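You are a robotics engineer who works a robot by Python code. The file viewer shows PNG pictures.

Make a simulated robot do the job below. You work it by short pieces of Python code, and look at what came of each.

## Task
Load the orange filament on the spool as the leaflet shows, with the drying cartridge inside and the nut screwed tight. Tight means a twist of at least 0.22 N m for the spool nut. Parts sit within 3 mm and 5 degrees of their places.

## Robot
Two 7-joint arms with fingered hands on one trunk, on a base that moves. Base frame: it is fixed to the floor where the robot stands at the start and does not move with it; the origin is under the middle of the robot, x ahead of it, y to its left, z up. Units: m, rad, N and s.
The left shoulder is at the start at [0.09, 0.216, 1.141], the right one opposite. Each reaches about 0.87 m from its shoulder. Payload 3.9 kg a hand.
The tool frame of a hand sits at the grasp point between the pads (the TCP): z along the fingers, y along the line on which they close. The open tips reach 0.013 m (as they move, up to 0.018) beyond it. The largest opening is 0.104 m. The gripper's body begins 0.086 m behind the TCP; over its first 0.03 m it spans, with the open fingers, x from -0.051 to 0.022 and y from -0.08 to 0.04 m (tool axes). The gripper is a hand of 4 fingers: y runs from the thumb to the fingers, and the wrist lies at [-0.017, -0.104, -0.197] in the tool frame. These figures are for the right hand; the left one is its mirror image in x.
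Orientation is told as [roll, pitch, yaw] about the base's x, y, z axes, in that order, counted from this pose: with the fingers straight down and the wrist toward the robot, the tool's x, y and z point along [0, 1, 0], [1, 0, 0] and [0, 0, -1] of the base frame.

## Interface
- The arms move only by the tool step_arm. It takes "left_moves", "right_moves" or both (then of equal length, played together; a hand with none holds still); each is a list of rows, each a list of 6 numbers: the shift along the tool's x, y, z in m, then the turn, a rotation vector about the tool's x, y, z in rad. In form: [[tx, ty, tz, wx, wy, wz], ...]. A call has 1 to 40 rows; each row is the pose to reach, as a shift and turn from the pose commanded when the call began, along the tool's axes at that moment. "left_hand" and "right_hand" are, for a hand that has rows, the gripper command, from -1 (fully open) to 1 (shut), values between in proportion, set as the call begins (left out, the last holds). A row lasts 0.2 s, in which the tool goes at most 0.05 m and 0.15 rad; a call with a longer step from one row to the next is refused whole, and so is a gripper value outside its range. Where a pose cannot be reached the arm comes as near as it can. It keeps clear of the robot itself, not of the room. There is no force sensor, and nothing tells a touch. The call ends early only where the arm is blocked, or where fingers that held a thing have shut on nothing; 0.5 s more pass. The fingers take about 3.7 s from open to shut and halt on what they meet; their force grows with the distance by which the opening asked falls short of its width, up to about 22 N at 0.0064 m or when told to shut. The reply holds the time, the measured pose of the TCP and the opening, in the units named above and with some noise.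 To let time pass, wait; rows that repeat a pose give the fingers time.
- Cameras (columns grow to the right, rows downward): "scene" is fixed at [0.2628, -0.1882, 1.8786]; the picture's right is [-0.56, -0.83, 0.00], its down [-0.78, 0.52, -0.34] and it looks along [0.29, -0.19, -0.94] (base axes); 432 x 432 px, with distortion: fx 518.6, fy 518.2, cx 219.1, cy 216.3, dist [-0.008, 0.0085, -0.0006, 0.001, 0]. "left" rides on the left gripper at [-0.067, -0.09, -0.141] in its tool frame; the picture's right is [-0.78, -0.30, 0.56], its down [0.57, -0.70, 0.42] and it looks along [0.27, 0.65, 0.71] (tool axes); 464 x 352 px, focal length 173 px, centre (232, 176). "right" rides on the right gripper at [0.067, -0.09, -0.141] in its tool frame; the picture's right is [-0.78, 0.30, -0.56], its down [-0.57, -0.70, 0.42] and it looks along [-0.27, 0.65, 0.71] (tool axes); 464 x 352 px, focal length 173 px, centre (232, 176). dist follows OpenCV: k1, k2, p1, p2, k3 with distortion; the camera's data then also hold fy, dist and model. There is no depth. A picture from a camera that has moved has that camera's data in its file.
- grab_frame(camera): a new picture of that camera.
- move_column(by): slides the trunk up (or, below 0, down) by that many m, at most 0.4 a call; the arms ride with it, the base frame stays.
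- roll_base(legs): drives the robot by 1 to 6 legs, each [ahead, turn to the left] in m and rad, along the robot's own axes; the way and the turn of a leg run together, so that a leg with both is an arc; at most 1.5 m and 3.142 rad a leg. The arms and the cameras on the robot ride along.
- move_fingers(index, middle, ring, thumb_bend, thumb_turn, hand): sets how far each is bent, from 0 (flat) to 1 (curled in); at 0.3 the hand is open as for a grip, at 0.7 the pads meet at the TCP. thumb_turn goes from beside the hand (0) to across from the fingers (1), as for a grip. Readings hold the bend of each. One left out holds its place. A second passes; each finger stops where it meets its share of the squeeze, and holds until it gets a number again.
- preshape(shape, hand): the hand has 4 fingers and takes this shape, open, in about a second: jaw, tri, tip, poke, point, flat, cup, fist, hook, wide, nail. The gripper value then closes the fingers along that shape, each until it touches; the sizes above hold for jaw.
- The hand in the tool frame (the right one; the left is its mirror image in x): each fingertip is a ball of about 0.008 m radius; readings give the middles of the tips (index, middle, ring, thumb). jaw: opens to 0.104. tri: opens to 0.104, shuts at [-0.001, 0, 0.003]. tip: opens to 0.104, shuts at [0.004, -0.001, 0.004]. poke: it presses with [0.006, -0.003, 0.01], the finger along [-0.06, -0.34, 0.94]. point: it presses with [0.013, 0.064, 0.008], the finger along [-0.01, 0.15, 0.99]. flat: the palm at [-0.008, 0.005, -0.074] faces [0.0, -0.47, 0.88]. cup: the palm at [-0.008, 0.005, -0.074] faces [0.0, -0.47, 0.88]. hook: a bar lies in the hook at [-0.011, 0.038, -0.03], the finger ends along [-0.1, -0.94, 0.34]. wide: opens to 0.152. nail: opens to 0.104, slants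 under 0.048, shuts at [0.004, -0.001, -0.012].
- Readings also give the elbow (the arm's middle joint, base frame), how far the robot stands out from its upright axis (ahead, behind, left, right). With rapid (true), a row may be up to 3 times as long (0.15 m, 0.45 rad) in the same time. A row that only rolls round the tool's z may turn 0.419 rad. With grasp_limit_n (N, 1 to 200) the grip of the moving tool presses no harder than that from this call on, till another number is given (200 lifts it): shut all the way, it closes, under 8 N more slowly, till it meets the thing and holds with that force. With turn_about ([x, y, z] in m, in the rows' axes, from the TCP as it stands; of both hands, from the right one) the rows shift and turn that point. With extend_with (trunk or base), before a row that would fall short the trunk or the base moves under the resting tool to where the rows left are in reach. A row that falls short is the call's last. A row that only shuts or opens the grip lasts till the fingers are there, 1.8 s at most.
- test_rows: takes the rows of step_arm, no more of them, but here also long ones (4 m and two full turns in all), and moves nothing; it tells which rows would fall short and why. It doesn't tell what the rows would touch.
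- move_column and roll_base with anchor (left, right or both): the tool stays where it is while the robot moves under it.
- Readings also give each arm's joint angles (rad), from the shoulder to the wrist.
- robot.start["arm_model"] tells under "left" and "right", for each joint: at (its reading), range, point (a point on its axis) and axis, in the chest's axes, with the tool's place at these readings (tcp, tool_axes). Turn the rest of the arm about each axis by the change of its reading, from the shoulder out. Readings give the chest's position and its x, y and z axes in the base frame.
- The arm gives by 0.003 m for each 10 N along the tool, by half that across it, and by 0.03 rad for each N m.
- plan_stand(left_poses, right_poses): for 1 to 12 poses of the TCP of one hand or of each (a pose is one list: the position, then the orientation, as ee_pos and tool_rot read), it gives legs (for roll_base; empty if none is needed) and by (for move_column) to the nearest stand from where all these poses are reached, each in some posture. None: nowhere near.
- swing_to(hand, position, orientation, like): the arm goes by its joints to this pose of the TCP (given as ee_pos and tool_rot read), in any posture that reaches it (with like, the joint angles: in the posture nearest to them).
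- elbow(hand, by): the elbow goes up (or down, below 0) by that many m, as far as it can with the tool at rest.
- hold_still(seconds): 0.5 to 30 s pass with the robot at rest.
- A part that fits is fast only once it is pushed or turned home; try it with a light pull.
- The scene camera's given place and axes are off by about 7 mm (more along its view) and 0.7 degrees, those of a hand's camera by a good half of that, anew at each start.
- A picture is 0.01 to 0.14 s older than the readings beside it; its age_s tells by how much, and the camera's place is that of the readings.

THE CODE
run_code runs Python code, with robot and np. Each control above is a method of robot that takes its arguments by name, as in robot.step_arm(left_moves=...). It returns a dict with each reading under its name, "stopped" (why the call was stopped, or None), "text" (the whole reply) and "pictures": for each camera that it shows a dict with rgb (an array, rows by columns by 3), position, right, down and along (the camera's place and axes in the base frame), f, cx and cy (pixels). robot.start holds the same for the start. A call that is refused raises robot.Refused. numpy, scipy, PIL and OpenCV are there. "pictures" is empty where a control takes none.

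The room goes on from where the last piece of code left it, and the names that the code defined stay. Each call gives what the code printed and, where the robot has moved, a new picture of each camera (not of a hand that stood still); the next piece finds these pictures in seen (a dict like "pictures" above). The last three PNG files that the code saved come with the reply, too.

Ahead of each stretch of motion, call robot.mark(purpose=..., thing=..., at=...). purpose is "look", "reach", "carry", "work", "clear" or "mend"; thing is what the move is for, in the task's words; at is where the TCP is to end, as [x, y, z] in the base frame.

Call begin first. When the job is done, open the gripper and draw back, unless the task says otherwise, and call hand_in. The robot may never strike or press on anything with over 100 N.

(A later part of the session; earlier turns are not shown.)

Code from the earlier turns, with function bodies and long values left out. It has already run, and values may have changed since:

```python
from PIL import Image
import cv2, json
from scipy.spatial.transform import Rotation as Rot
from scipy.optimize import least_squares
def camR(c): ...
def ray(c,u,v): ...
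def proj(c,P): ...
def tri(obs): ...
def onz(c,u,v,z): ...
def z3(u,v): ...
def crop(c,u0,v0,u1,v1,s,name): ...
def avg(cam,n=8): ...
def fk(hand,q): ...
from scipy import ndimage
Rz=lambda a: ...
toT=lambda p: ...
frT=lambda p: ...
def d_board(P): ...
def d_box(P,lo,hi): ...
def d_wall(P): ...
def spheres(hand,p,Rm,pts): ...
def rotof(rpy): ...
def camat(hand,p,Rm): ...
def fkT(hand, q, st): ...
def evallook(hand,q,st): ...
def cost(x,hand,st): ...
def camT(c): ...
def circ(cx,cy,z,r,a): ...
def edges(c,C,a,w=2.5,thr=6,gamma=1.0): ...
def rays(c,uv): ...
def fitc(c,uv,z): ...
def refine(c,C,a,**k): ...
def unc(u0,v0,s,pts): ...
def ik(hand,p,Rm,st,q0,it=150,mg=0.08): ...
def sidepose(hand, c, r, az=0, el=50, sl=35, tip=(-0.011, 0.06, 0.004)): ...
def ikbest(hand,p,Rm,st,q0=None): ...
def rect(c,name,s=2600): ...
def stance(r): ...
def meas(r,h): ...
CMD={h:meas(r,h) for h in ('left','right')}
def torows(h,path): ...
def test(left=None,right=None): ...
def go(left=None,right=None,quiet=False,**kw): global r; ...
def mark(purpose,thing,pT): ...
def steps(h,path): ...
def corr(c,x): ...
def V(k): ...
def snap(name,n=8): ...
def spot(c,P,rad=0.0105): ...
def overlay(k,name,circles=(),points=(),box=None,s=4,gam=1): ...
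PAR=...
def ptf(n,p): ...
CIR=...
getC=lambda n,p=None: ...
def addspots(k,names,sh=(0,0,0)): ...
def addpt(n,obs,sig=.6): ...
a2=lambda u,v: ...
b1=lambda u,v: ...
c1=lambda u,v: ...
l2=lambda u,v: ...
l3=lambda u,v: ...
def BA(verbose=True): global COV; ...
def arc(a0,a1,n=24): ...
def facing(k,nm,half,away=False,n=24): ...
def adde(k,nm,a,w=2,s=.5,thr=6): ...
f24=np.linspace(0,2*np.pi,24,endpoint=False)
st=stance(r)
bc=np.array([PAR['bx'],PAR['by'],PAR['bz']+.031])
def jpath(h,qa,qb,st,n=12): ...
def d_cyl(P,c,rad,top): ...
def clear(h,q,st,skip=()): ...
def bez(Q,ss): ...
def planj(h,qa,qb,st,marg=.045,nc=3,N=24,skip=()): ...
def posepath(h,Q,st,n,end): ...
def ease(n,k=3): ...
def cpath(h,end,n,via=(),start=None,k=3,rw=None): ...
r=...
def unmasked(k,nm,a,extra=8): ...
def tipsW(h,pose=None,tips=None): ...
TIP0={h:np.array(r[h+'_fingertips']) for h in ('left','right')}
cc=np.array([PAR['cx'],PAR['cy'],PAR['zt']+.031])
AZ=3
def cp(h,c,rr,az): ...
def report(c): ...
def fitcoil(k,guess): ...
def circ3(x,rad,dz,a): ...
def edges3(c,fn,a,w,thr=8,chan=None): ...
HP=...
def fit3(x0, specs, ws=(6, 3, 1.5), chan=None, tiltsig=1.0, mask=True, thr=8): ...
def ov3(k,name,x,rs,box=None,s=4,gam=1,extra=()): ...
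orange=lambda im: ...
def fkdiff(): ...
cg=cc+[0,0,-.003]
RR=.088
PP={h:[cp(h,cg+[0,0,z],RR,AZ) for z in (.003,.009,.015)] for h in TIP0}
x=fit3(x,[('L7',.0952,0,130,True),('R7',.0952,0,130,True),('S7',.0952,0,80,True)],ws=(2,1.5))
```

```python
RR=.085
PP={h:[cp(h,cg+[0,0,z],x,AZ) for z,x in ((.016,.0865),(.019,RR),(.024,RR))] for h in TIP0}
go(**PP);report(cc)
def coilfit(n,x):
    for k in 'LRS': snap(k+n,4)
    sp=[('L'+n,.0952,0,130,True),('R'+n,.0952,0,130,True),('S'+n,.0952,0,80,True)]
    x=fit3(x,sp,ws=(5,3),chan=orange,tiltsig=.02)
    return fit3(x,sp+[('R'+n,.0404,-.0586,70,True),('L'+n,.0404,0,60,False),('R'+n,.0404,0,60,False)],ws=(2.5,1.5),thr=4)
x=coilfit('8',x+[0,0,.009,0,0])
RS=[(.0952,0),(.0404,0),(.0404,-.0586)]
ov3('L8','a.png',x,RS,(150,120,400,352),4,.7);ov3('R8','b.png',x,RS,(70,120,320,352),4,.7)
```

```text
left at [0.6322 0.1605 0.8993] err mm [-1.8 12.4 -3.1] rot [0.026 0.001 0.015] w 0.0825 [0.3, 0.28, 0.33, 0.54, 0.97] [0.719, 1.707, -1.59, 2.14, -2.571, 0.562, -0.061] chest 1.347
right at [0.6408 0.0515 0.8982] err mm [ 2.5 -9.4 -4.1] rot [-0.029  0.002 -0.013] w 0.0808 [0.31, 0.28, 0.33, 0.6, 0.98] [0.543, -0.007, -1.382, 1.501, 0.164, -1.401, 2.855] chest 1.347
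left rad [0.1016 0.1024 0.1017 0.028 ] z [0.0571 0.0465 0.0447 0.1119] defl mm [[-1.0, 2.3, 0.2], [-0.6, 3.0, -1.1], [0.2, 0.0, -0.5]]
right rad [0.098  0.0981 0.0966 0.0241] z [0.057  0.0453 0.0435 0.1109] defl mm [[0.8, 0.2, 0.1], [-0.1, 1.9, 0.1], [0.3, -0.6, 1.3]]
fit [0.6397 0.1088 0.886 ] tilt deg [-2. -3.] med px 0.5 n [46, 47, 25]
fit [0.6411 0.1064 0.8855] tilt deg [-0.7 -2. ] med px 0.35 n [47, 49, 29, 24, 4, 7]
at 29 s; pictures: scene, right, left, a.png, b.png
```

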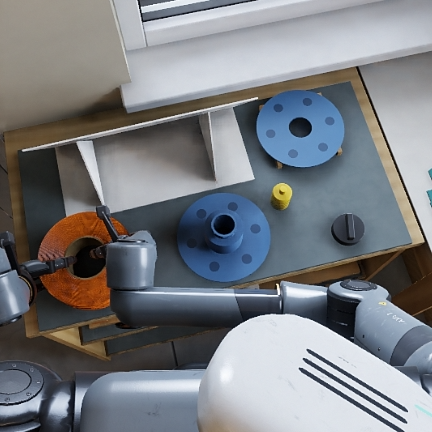

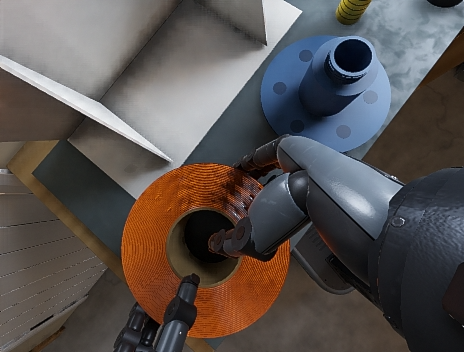

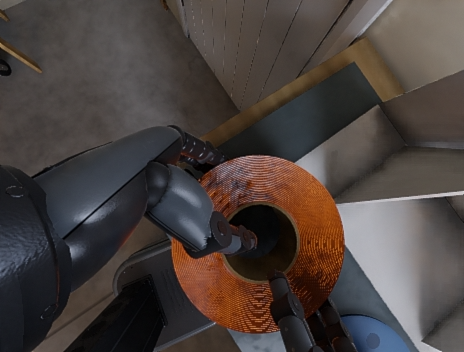

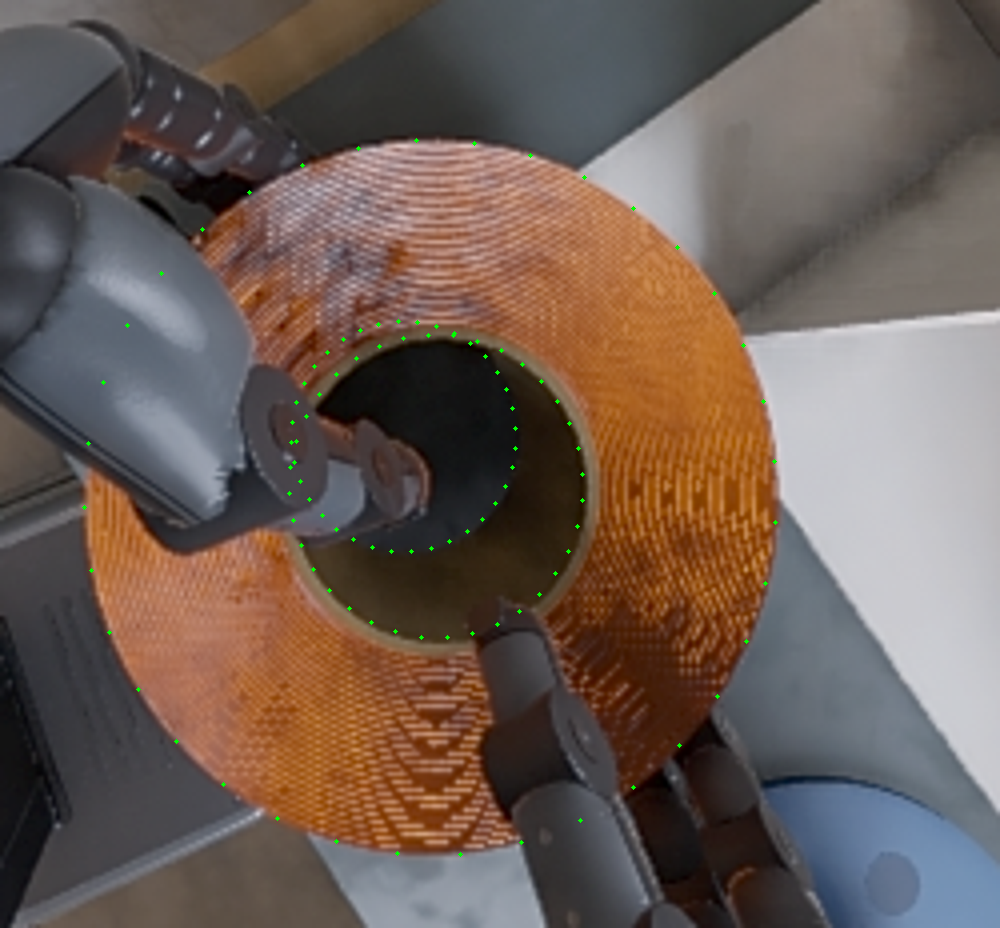

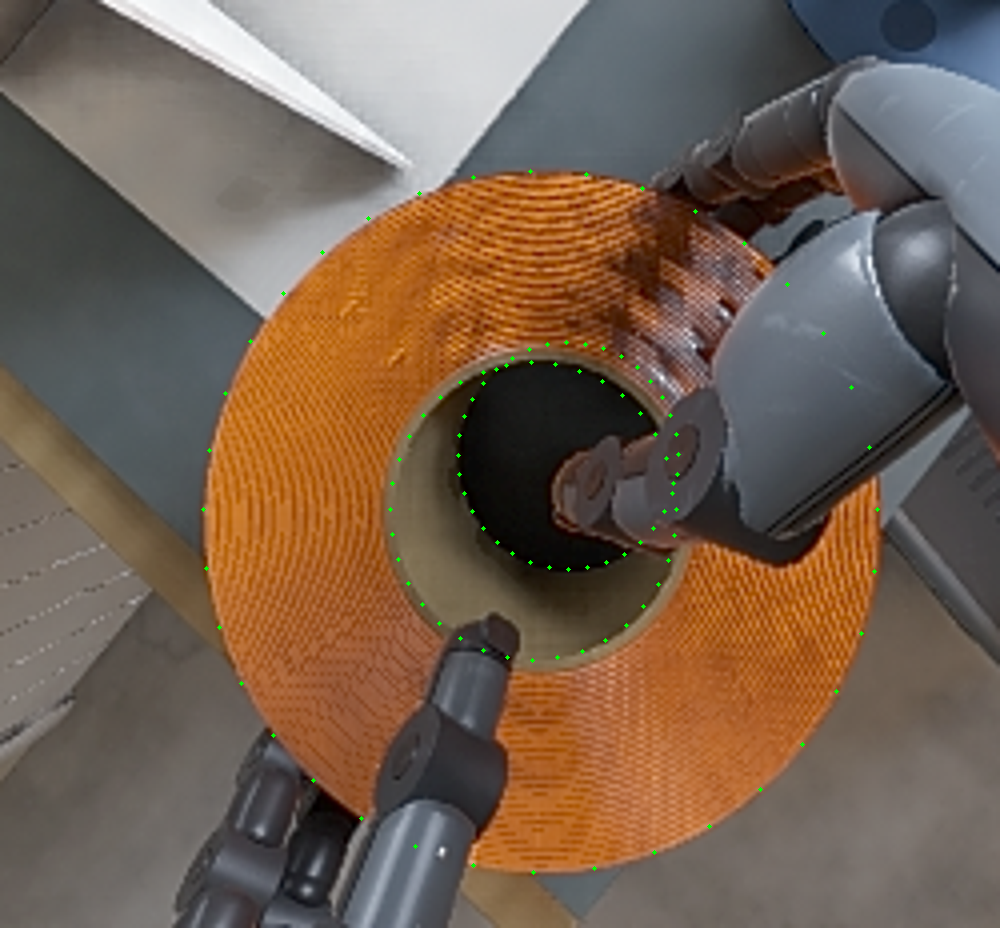

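```python
def rigid(c0,pts,rv,us):
    out={}
    for h in ('left','right'):
        p,Q=CMD[h];out[h]=[]
        for c,u in zip(pts,us):
            Rm=Rot.from_rotvec(np.array(rv)*u).as_matrix();out[h].append((c+Rm@(p-c0),Rm@Q))
    return out
def curve(ctrl,n,k=3):
    ss=np.linspace(0,1,300);Pp=bez(ctrl,ss);cl=np.r_[0,np.cumsum(np.linalg.norm(np.diff(Pp,axis=0),axis=1)+1e-9)];u=ease(n,k);return bez(ctrl,np.interp(u*cl[-1],cl,ss)),u
c0=x[:3].copy();B=np.array([PAR['bx'],PAR['by']])
ctrl=[c0,np.r_[c0[:2],.97],np.r_[c0[0],.03,.975],np.r_[B[0],-.13,.975],np.r_[B,.975],np.r_[B,.97],np.r_[B,.944]]
pts,us=curve(ctrl,24,6);print(pts[::2])
rv=(Rot.from_rotvec([0,0,np.radians(-15)])*Rot.from_rotvec([-x[3],-x[4],0])).as_rotvec()
PP=rigid(c0,pts,rv,us);o=test(**PP)
if 'every row' in o['text']:
    mark('carry','orange filament',PP['left'][-1][0]);go(**PP);report(bc)
    x=coilfit('9',[*B,.944,0,0]);print('off',x[:2]-B)
    ex=[getC('bore')]
    ov3('L9','a.png',x,RS,(150,120,400,352),4,.7,ex);ov3('R9','b.png',x,RS,(70,120,320,352),4,.7,ex);ov3('S9','c.png',x,RS,(150,140,300,300),7,.7,ex)
```

```text
[[ 0.6411  0.1064  0.8885]
 [ 0.6411  0.1047  0.9033]
 [ 0.6411  0.0938  0.9275]
 [ 0.6415  0.0654  0.9487]
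 [ 0.642   0.0316  0.96  ]
 [ 0.6426 -0.0035  0.9664]
 [ 0.6433 -0.039   0.9701]
 [ 0.6439 -0.0747  0.972 ]
 [ 0.6446 -0.1104  0.9724]
 [ 0.6452 -0.1461  0.9703]
 [ 0.6456 -0.1706  0.9613]
 [ 0.6456 -0.1736  0.947 ]]
every row is in reach
left fingertips at the last pose, as now bent (base frame): [[0.605, -0.332, 0.927], [0.59, -0.318, 0.917], [0.568, -0.308, 0.915], [0.54, -0.376, 0.984]]
right fingertips at the last pose, as now bent (base frame): [[0.512, -0.475, 0.926], [0.494, -0.465, 0.915], [0.475, -0.45, 0.913], [0.524, -0.4, 0.983]]
left at [ 0.655  -0.1232  0.9585] err mm [ 4.9  8.7 -3.1] rot [ 0.029 -0.002  0.013] w 0.0818 [0.3, 0.28, 0.33, 0.53, 0.97] [1.037, 1.023, -1.445, 2.049, -2.304, 1.14, -0.159] chest 1.3471
right at [ 0.6297 -0.2259  0.9567] err mm [-2.  -8.7 -3.6] rot [-0.031  0.01  -0.002] w 0.083 [0.29, 0.28, 0.33, 0.6, 0.98] [0.119, 0.552, -0.883, 2.182, 0.175, -1.552, 2.597] chest 1.3471
left rad [0.0966 0.0983 0.0971 0.0212] z [0.1166 0.1063 0.1051 0.1708] defl mm [[-0.5, 0.9, 0.4], [-0.6, 3.0, -1.1], [-0.2, 0.4, -0.2]]
right rad [0.1001 0.1005 0.1004 0.0263] z [0.1139 0.1024 0.1024 0.1699] defl mm [[-0.5, 1.7, -1.5], [-0.9, 3.5, -0.6], [-0.1, 0.6, -0.3]]
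fit [ 0.6445 -0.1756  0.9452] tilt deg [1.5 1.1] med px 0.31 n [47, 46, 26]
fit [ 0.6459 -0.1758  0.9443] tilt deg [1.9 1.5] med px 0.22 n [45, 47, 27, 22, 16, 16]
off [ 0.0003 -0.0022]
at 34 s; pictures: scene, right, left, a.png, b.png, c.png
```

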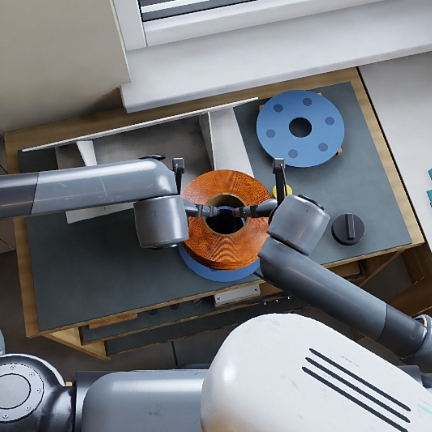

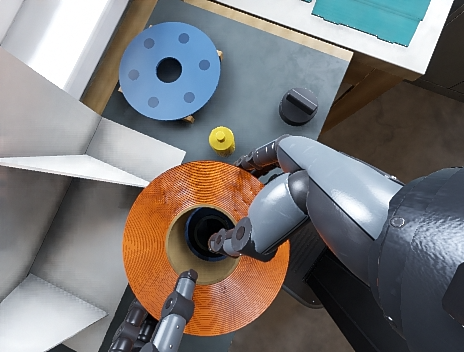

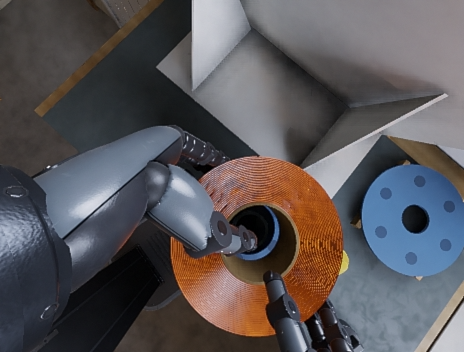

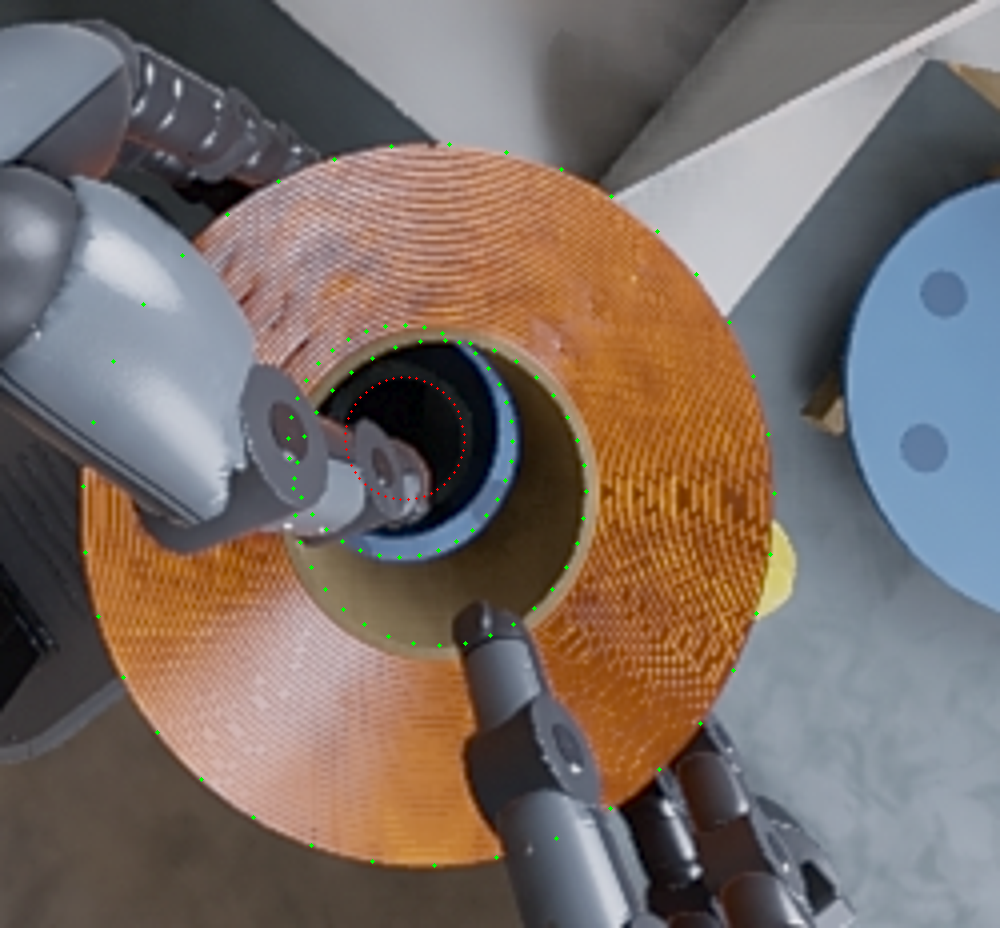

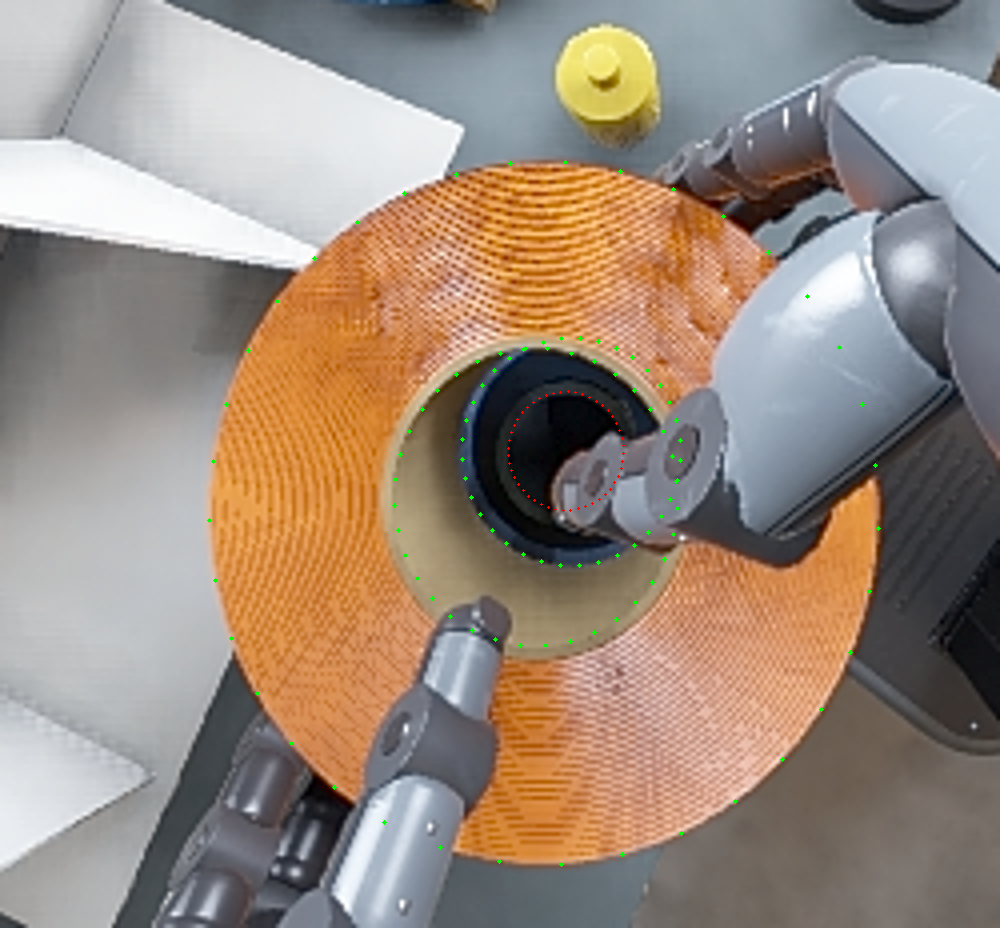

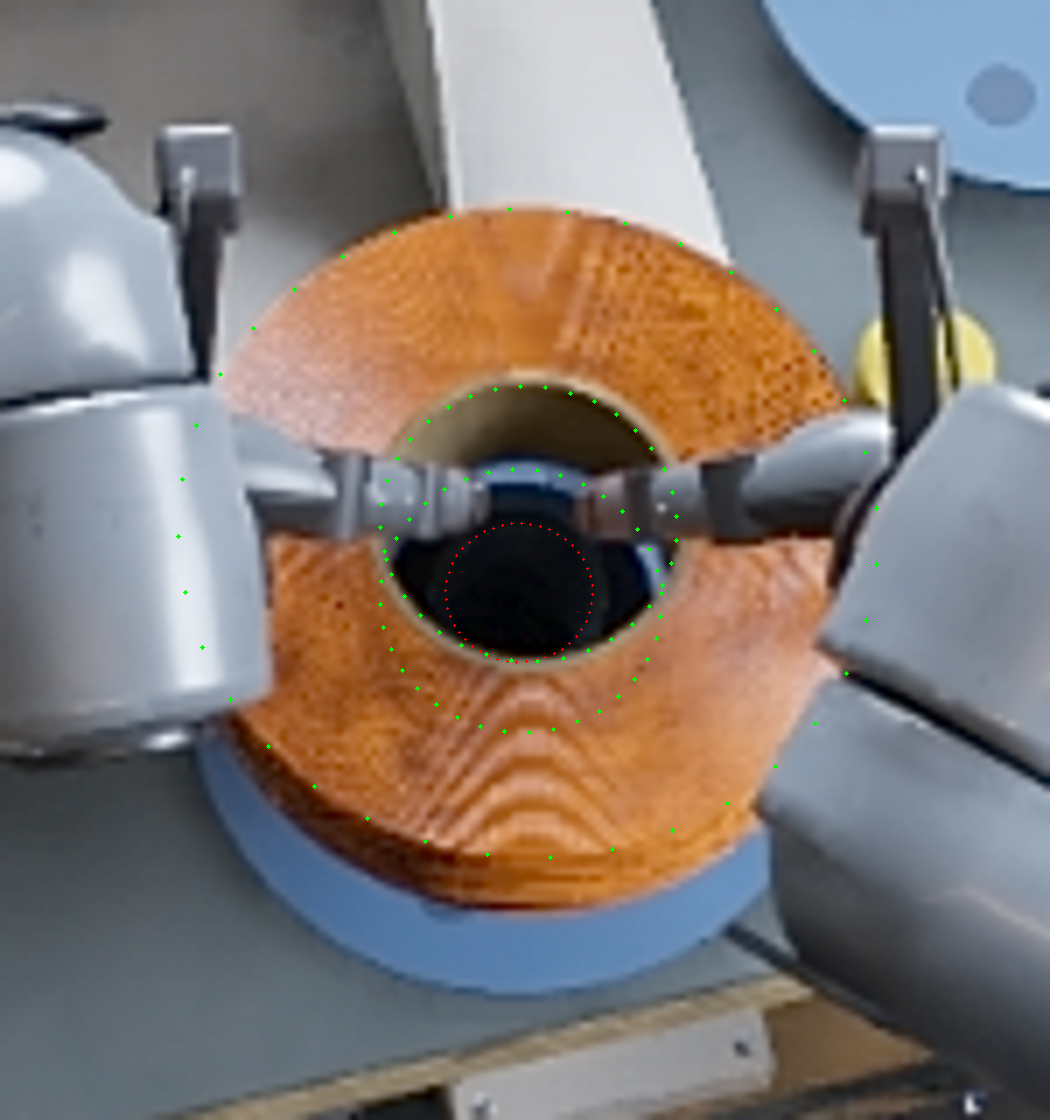

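```python
n='9'
addspots('R9','f0 f1 f2 f3 f4 f5');addspots('L9','f0 f1 f2 f3 f4 f5');addpt('plate',[('R9',unc(70,120,4,[(465,127)])[0])])
for k in ('R5','R7'): addspots(k,'b1 b2 b3 b4');adde(k,'bore',f24,1.5);adde(k,'base',facing(k,'base',50,True,8)+np.radians(80),1.5);adde(k,'base',facing(k,'base',25,True,8)-np.radians(80),1.5)
PAR.update(hr=.039,hz=.872,nr=.025);CIR.update(hubb=('bx','by','bz','hr'),hubt=('bx','by','hz','hr'),neck=('bx','by','nz','nr'))
for k in ('R4','R5','R7','R0'): adde(k,'hubb',facing(k,'hubb',70,n=14),1.5,thr=3);adde(k,'hubt',facing(k,'hubt',70,n=14),1.5,thr=3)
BA(False)
B=np.array([PAR['bx'],PAR['by']])
sp=[('L'+n,.0952,0,130,True),('R'+n,.0952,0,130,True),('S'+n,.0952,0,60,True),('S9',.0952,-.0586,45,False),('R'+n,.0404,-.0586,70,True),('L9',.0404,-.0586,70,True),('S9',.0404,-.0586,20,True),('L'+n,.0404,0,60,False),('R'+n,.0404,0,60,False),('S9',.0404,0,50,False)]
x=fit3(x,sp,ws=(2,1.5),thr=4);print(x[:2]-B,circ3(x,0,-.0586,np.zeros(1))[0,:2]-B)
overlay('R5','a.png',[getC(n) for n in ('hubb','hubt','neck','bore')],box=(290,10,410,125),s=10,gam=.7)
ov3('L9','b.png',x,RS,(210,190,310,300),8,.5,[getC('hubt'),getC('neck')]);ov3('R9','c.png',x,RS,(155,190,255,300),8,.5,[getC('hubt'),getC('neck')])
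```

```text
bx=0.6450(0.5) by=-0.1735(0.3) bz=0.8143(0.9) ba=-0.5138(1.6) sr=0.0700(0.1) fx=0.8541(0.6) fy=-0.4016(0.4) fz=0.8306(1.0) fa=-0.5146(1.9) R=0.1000(0.1) zt=0.8094(1.0) fh=0.0258(0.2) nz=0.8885(0.9) rb=0.0210(0.1) cx=0.6402(0.6) cy=0.1044(0.4) cz=0.8679(0.9) cri=0.0404(0.2) cro=0.0951(0.2) hr=0.0399(0.2) hz=0.8728(0.9) nr=0.0250(1000.0)
{'S': array([ 0.0017, -0.0003,  0.0085,  0.0027, -0.0017,  0.0026]), 'L': array([ 0.0024,  0.0034,  0.0021,  0.0096, -0.0047, -0.0014]), 'R': array([-0.0017,  0.0006, -0.0066, -0.0102,  0.0021,  0.002 ])}
{'S1': 0.19, 'R0': 0.28, 'R1': 0.23, 'R2': 0.23, 'L1': 0.26, 'L2': 0.27, 'L0': 0.31, 'L3': 0.5, 'R4': 0.21, 'L4': 0.41, 'R9': 0.08, 'L9': 0.06, 'R5': 0.56, 'R7': 0.31}
[]
fit [ 0.646  -0.1762  0.9446] tilt deg [1.7 1.5] med px 0.24 n [45, 47, 24, 18, 22, 21, 8, 16, 16, 20]
[ 0.0009 -0.0027] [-0.0006 -0.001 ]
at 34 s; pictures: a.png, b.png, c.png
```

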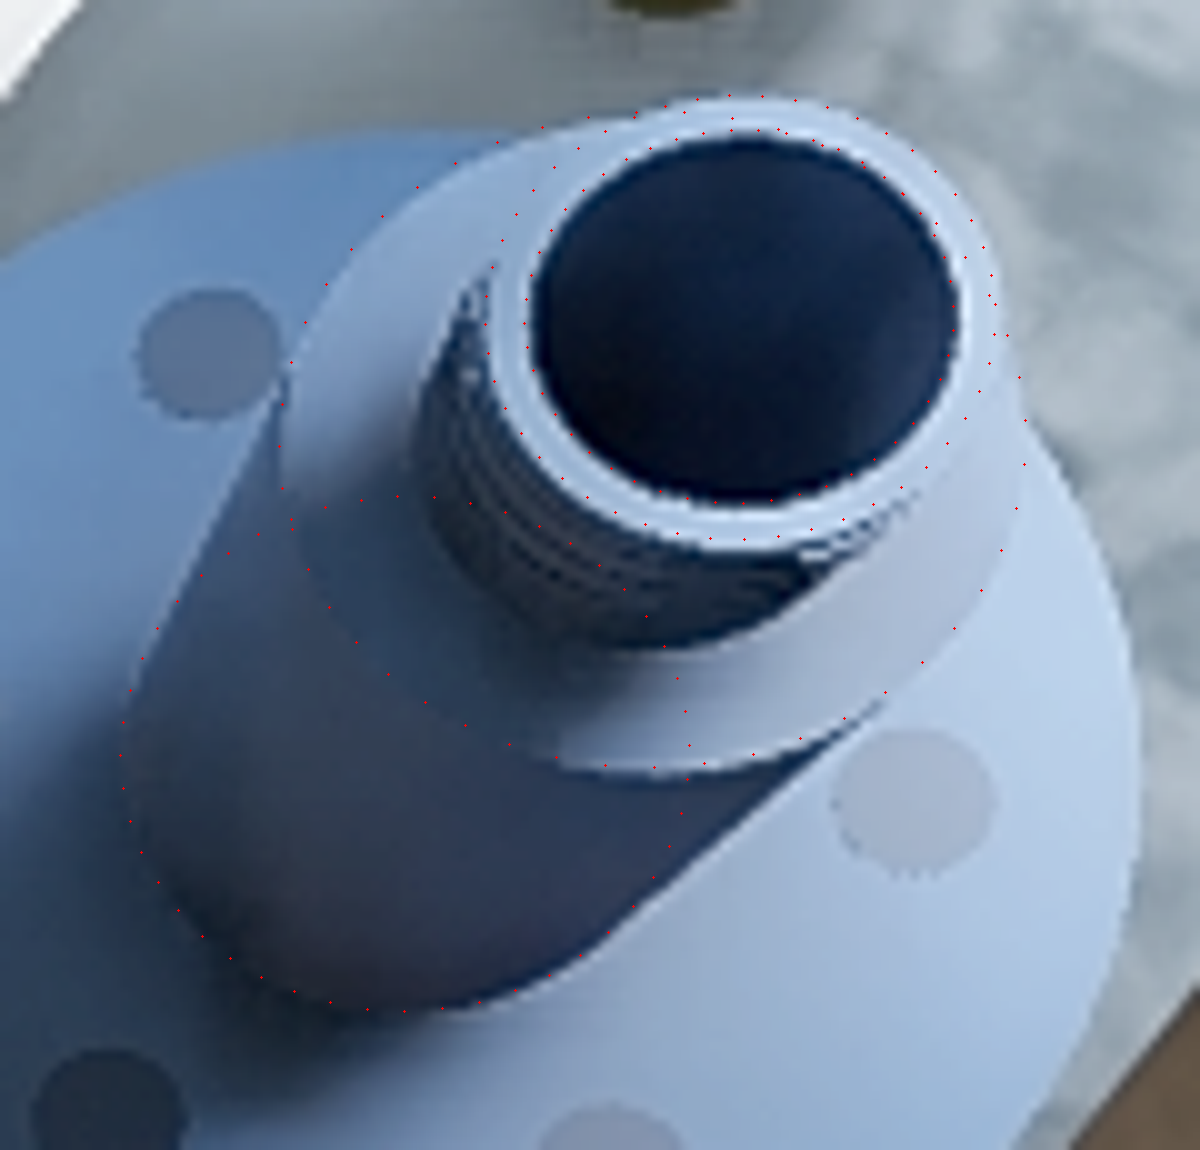

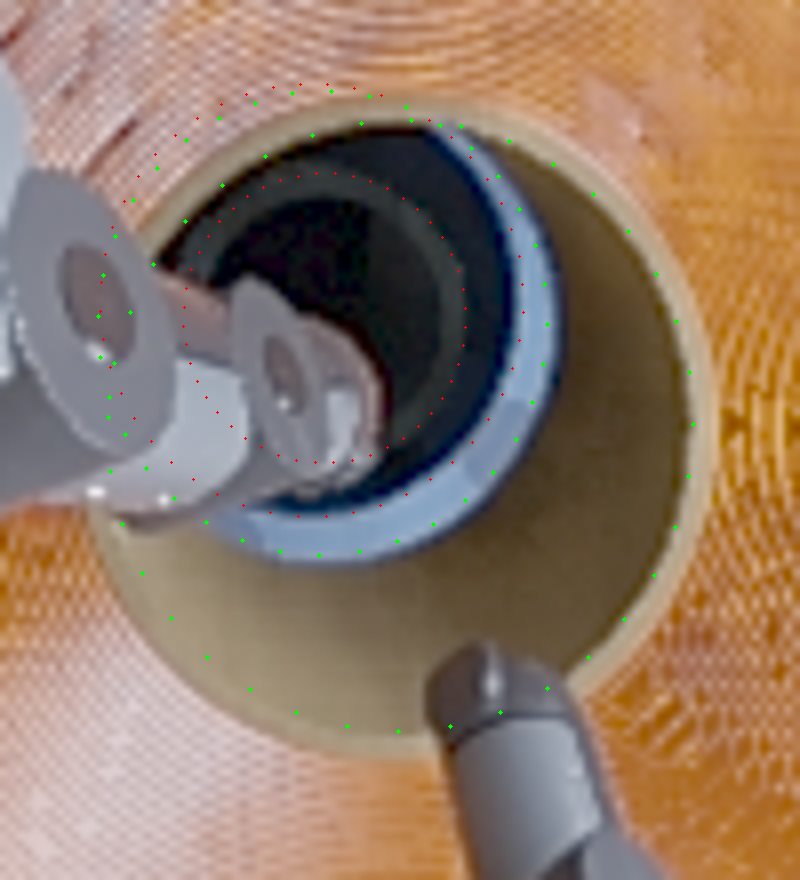

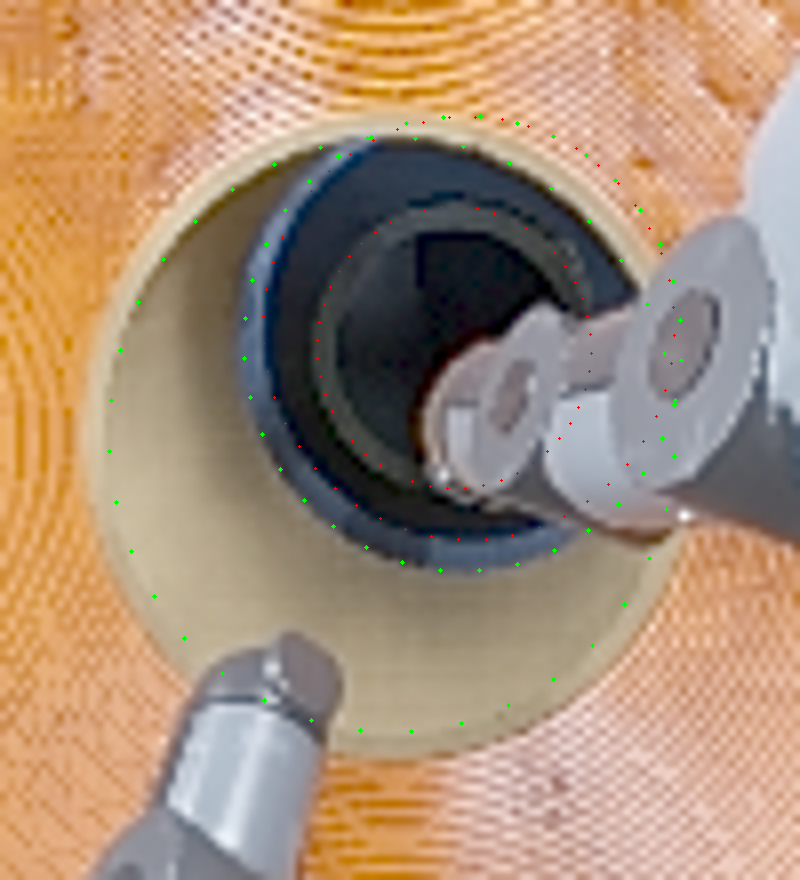

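```python
pts,us=curve([x[:3],np.r_[B,.934]],3,1)
PP=rigid(x[:3],pts,[-x[3],-x[4],0],us);go(**PP,quiet=True)
def coilfit2(n,x,bottom=True):
    for k in 'LRS': snap(k+n,4)
    sp=[('L'+n,.0952,0,130,True),('R'+n,.0952,0,130,True),('S'+n,.0952,0,60,True),('S'+n,.0952,-.0586,45,False),('L'+n,.0404,0,60,False),('R'+n,.0404,0,60,False),('S'+n,.0404,0,50,False)]
    x=fit3(x,sp,ws=(3,2,1.5),thr=4);print(x[:2]-B,circ3(x,0,-.0586,np.zeros(1))[0,:2]-B);return x
x=coilfit2('10',[*B,.934,0,0])
RS=[(.0952,0),(.0404,0),(.041,-.0586)]
ex=[getC('hubt'),getC('neck')]
ov3('L10','a.png',x,RS,(210,190,310,300),8,.4,ex);ov3('R10','b.png',x,RS,(155,190,255,300),8,.4,ex);ov3('S10','c.png',x,RS,(170,160,280,290),8,.5,ex)
```

```text
fit [ 0.6446 -0.1731  0.9339] tilt deg [-0.3 -0.2] med px 0.27 n [48, 49, 24, 17, 15, 15, 20]
[-0.0004  0.0004] [-0.0002  0.    ]
at 35 s; pictures: scene, right, left, a.png, b.png, c.png
```

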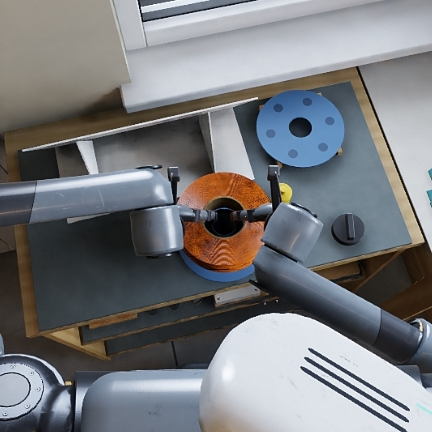

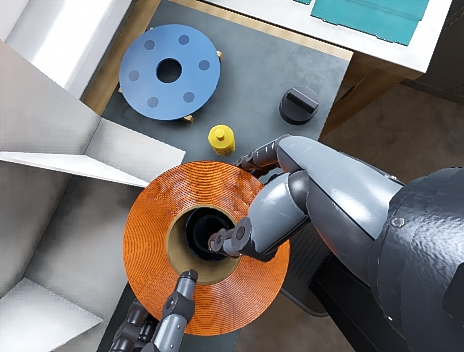

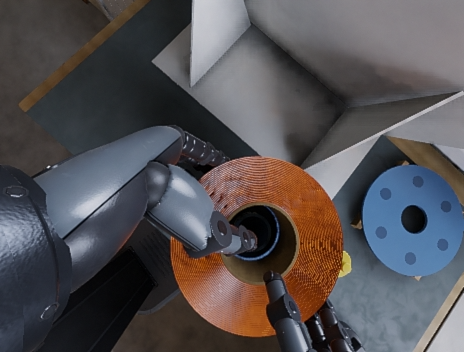

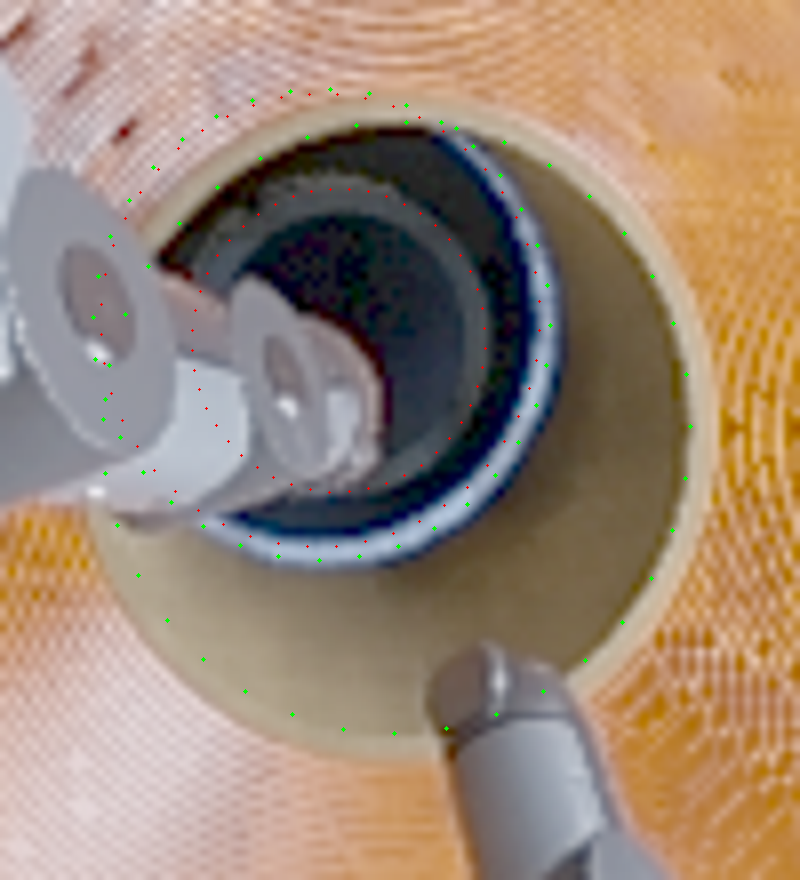

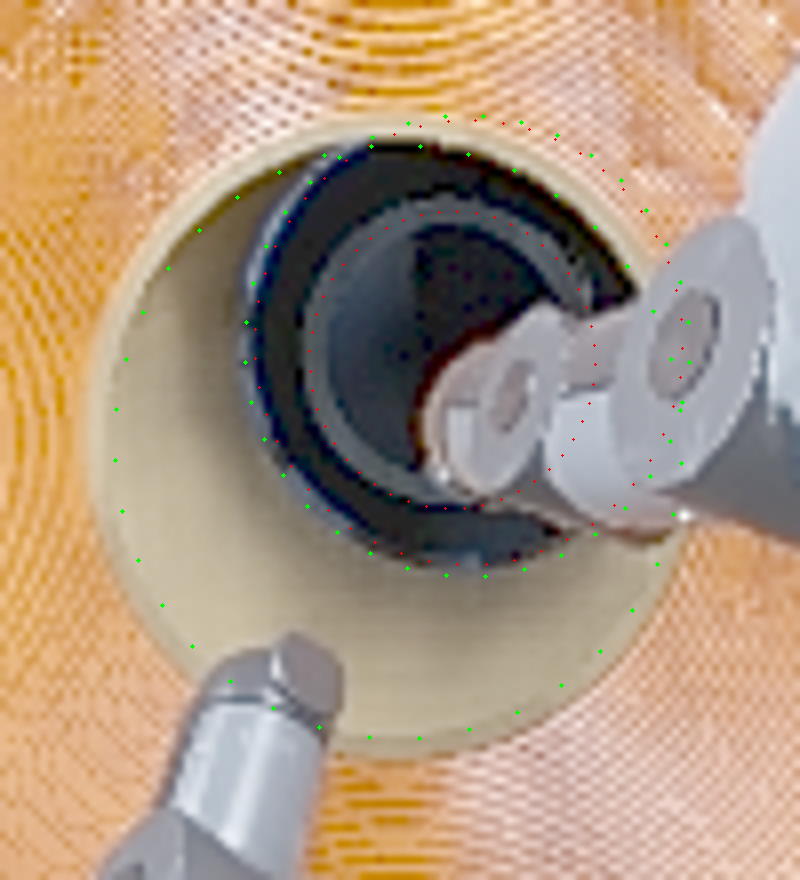

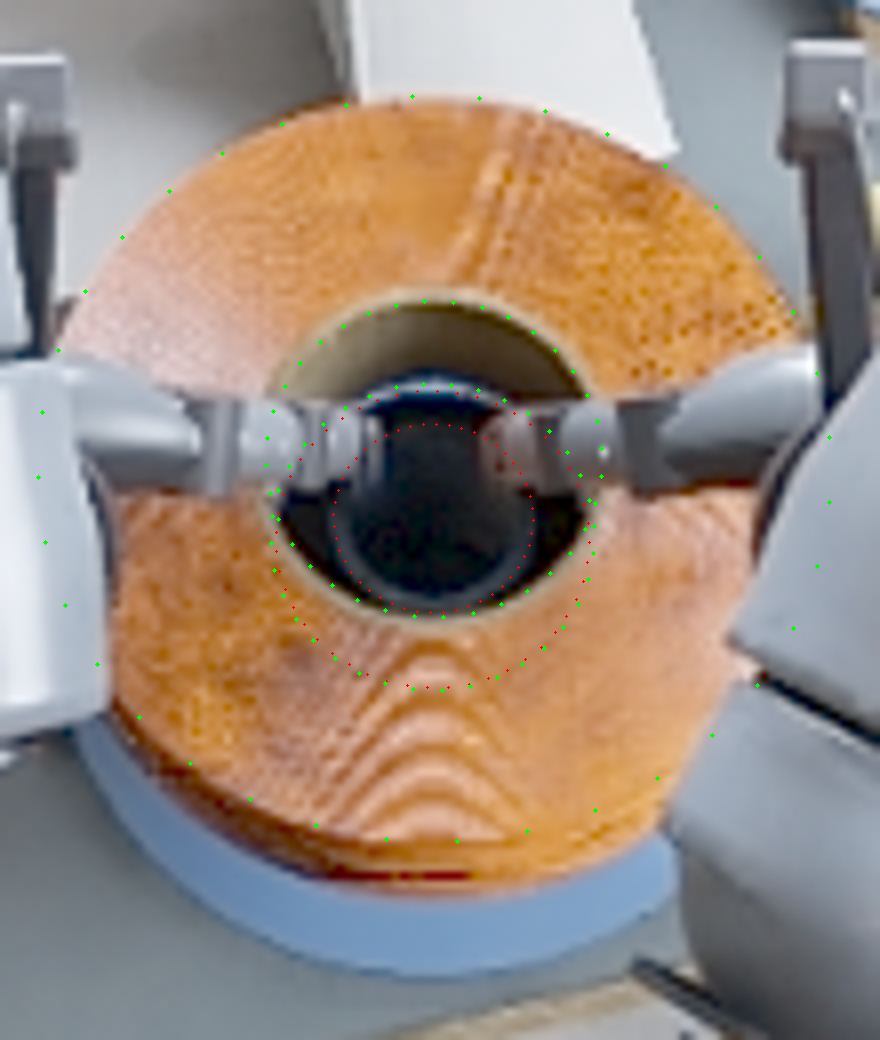

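```python
def shift2(ds): return {h:[(CMD[h][0]+np.array(d),CMD[h][1]) for d in ds] for h in ('left','right')}
go(**shift2([(-.0004,.0015,z) for z in (0,-.002,-.005,-.009,-.014)]))
x=coilfit2('11',[*B,.920,0,0])
```

```text
left at [ 0.6523 -0.1172  0.9316] err mm [ 4.  10.1 -4.2] rot [ 0.029 -0.002  0.013] w 0.0807 [0.3, 0.29, 0.34, 0.53, 0.97] [0.979, 1.019, -1.471, 2.035, -2.41, 1.077, -0.122] chest 1.347
right at [ 0.6287 -0.2217  0.9318] err mm [-1.2 -9.1 -4.6] rot [-0.03   0.015 -0.008] w 0.0826 [0.3, 0.28, 0.33, 0.6, 0.98] [0.108, 0.546, -0.941, 2.122, 0.098, -1.491, 2.63] chest 1.347
fit [ 0.6436 -0.1704  0.9207] tilt deg [ 0.2 -0.7] med px 0.2 n [48, 48, 24, 17, 15, 15, 20]
[-0.0014  0.0031] [-0.0007  0.0033]
at 36 s; pictures: scene, right, left
```

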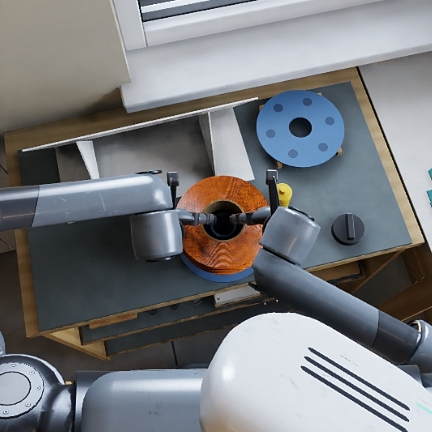

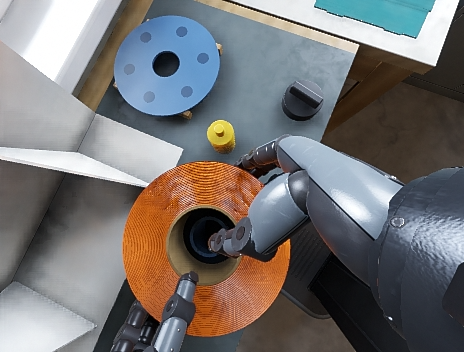

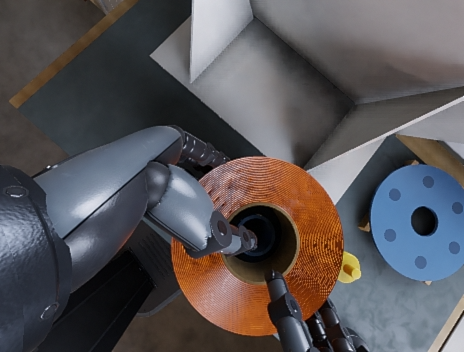

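```python
go(**shift2([(.0004*u,-.0012*u,-.051*u) for u in ease(9,3)]))
x=coilfit2('12',[*B,.873,0,0])
```

```text
left at [ 0.6529 -0.1174  0.8836] err mm [ 4.2 11.1 -1.2] rot [ 0.038 -0.008  0.008] w 0.0801 [0.32, 0.29, 0.34, 0.53, 0.97] [0.93, 0.932, -1.522, 1.913, -2.499, 1.018, -0.099] chest 1.3461
right at [ 0.6286 -0.2223  0.8839] err mm [-1.7 -8.5 -1.5] rot [-0.034  0.011 -0.009] w 0.0823 [0.3, 0.28, 0.34, 0.6, 0.98] [0.091, 0.541, -0.979, 1.991, 0.056, -1.354, 2.649] chest 1.3461
fit [ 0.6442 -0.172   0.8722] tilt deg [-0.2 -0.9] med px 0.35 n [45, 49, 23, 18, 11, 13, 20]
[-0.0008  0.0015] [0.0001 0.0013]
at 39 s; pictures: scene, right, left
```

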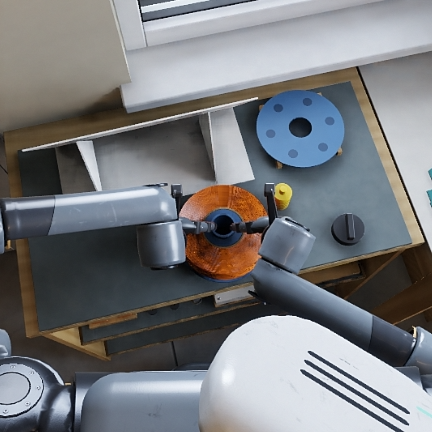

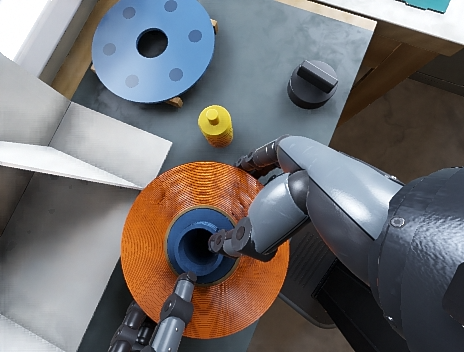

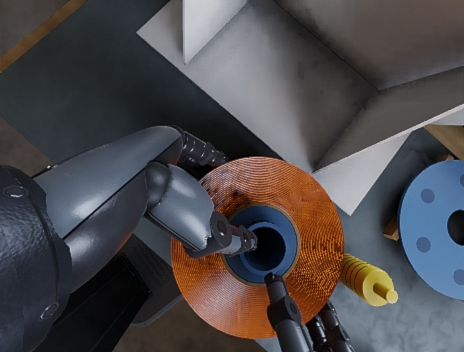

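```python
addspots('R12','f1 f2 f3 f4');addspots('R11','f0 f1 f2 f3 f4 f5');addspots('L11','f0 f1 f2 f3 f4');addspots('L12','f2 f3')
adde('R12','flh',facing('R12','flh',100),2);adde('L12','fl',arc(60,200),2,s=1.)
PAR.update(kx=.696,ky=-.313,kz=.868,kr=.020,kz2=.883,kr2=.006,ux=.596,uy=-.433,uz=.828,ur=.033)
CIR.update(kb=('kx','ky','zt','kr'),kt=('kx','ky','kz','kr'),knob=('kx','ky','kz2','kr2'),nutb=('ux','uy','zt','ur'),nutt=('ux','uy','uz','ur'))
def montage(name,items,circles,points=(),half=30,s=8,gam=.7):
    ims=[]
    for k,P in items:
        u,v=proj(V(k),P)[0];overlay(k,'_t.jpg'.replace('jpg','bmp'),circles,points,(int(u)-half,int(v)-half,int(u)+half,int(v)+half),s,gam);ims.append(np.array(Image.open('_t.bmp')))
    while len(ims)%3 and len(ims)>3: ims.append(ims[0]*0)
    Image.fromarray(np.vstack([np.hstack(ims[i:i+3]) for i in range(0,len(ims),3)])).save(name)
K=[.696,-.313,.85];U=[.596,-.433,.83]
montage('a.png',[(k,K) for k in ('R12','L12','R9','S1','R2','R4')],[getC(n) for n in ('kb','kt','knob')],half=34,s=7)
montage('b.png',[(k,U) for k in ('R12','R0','R9','S1','R2','L2')],[getC(n) for n in ('nutb','nutt')],half=34,s=7,gam=.5)
```

```text
at 39 s; pictures: a.png, b.png
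```

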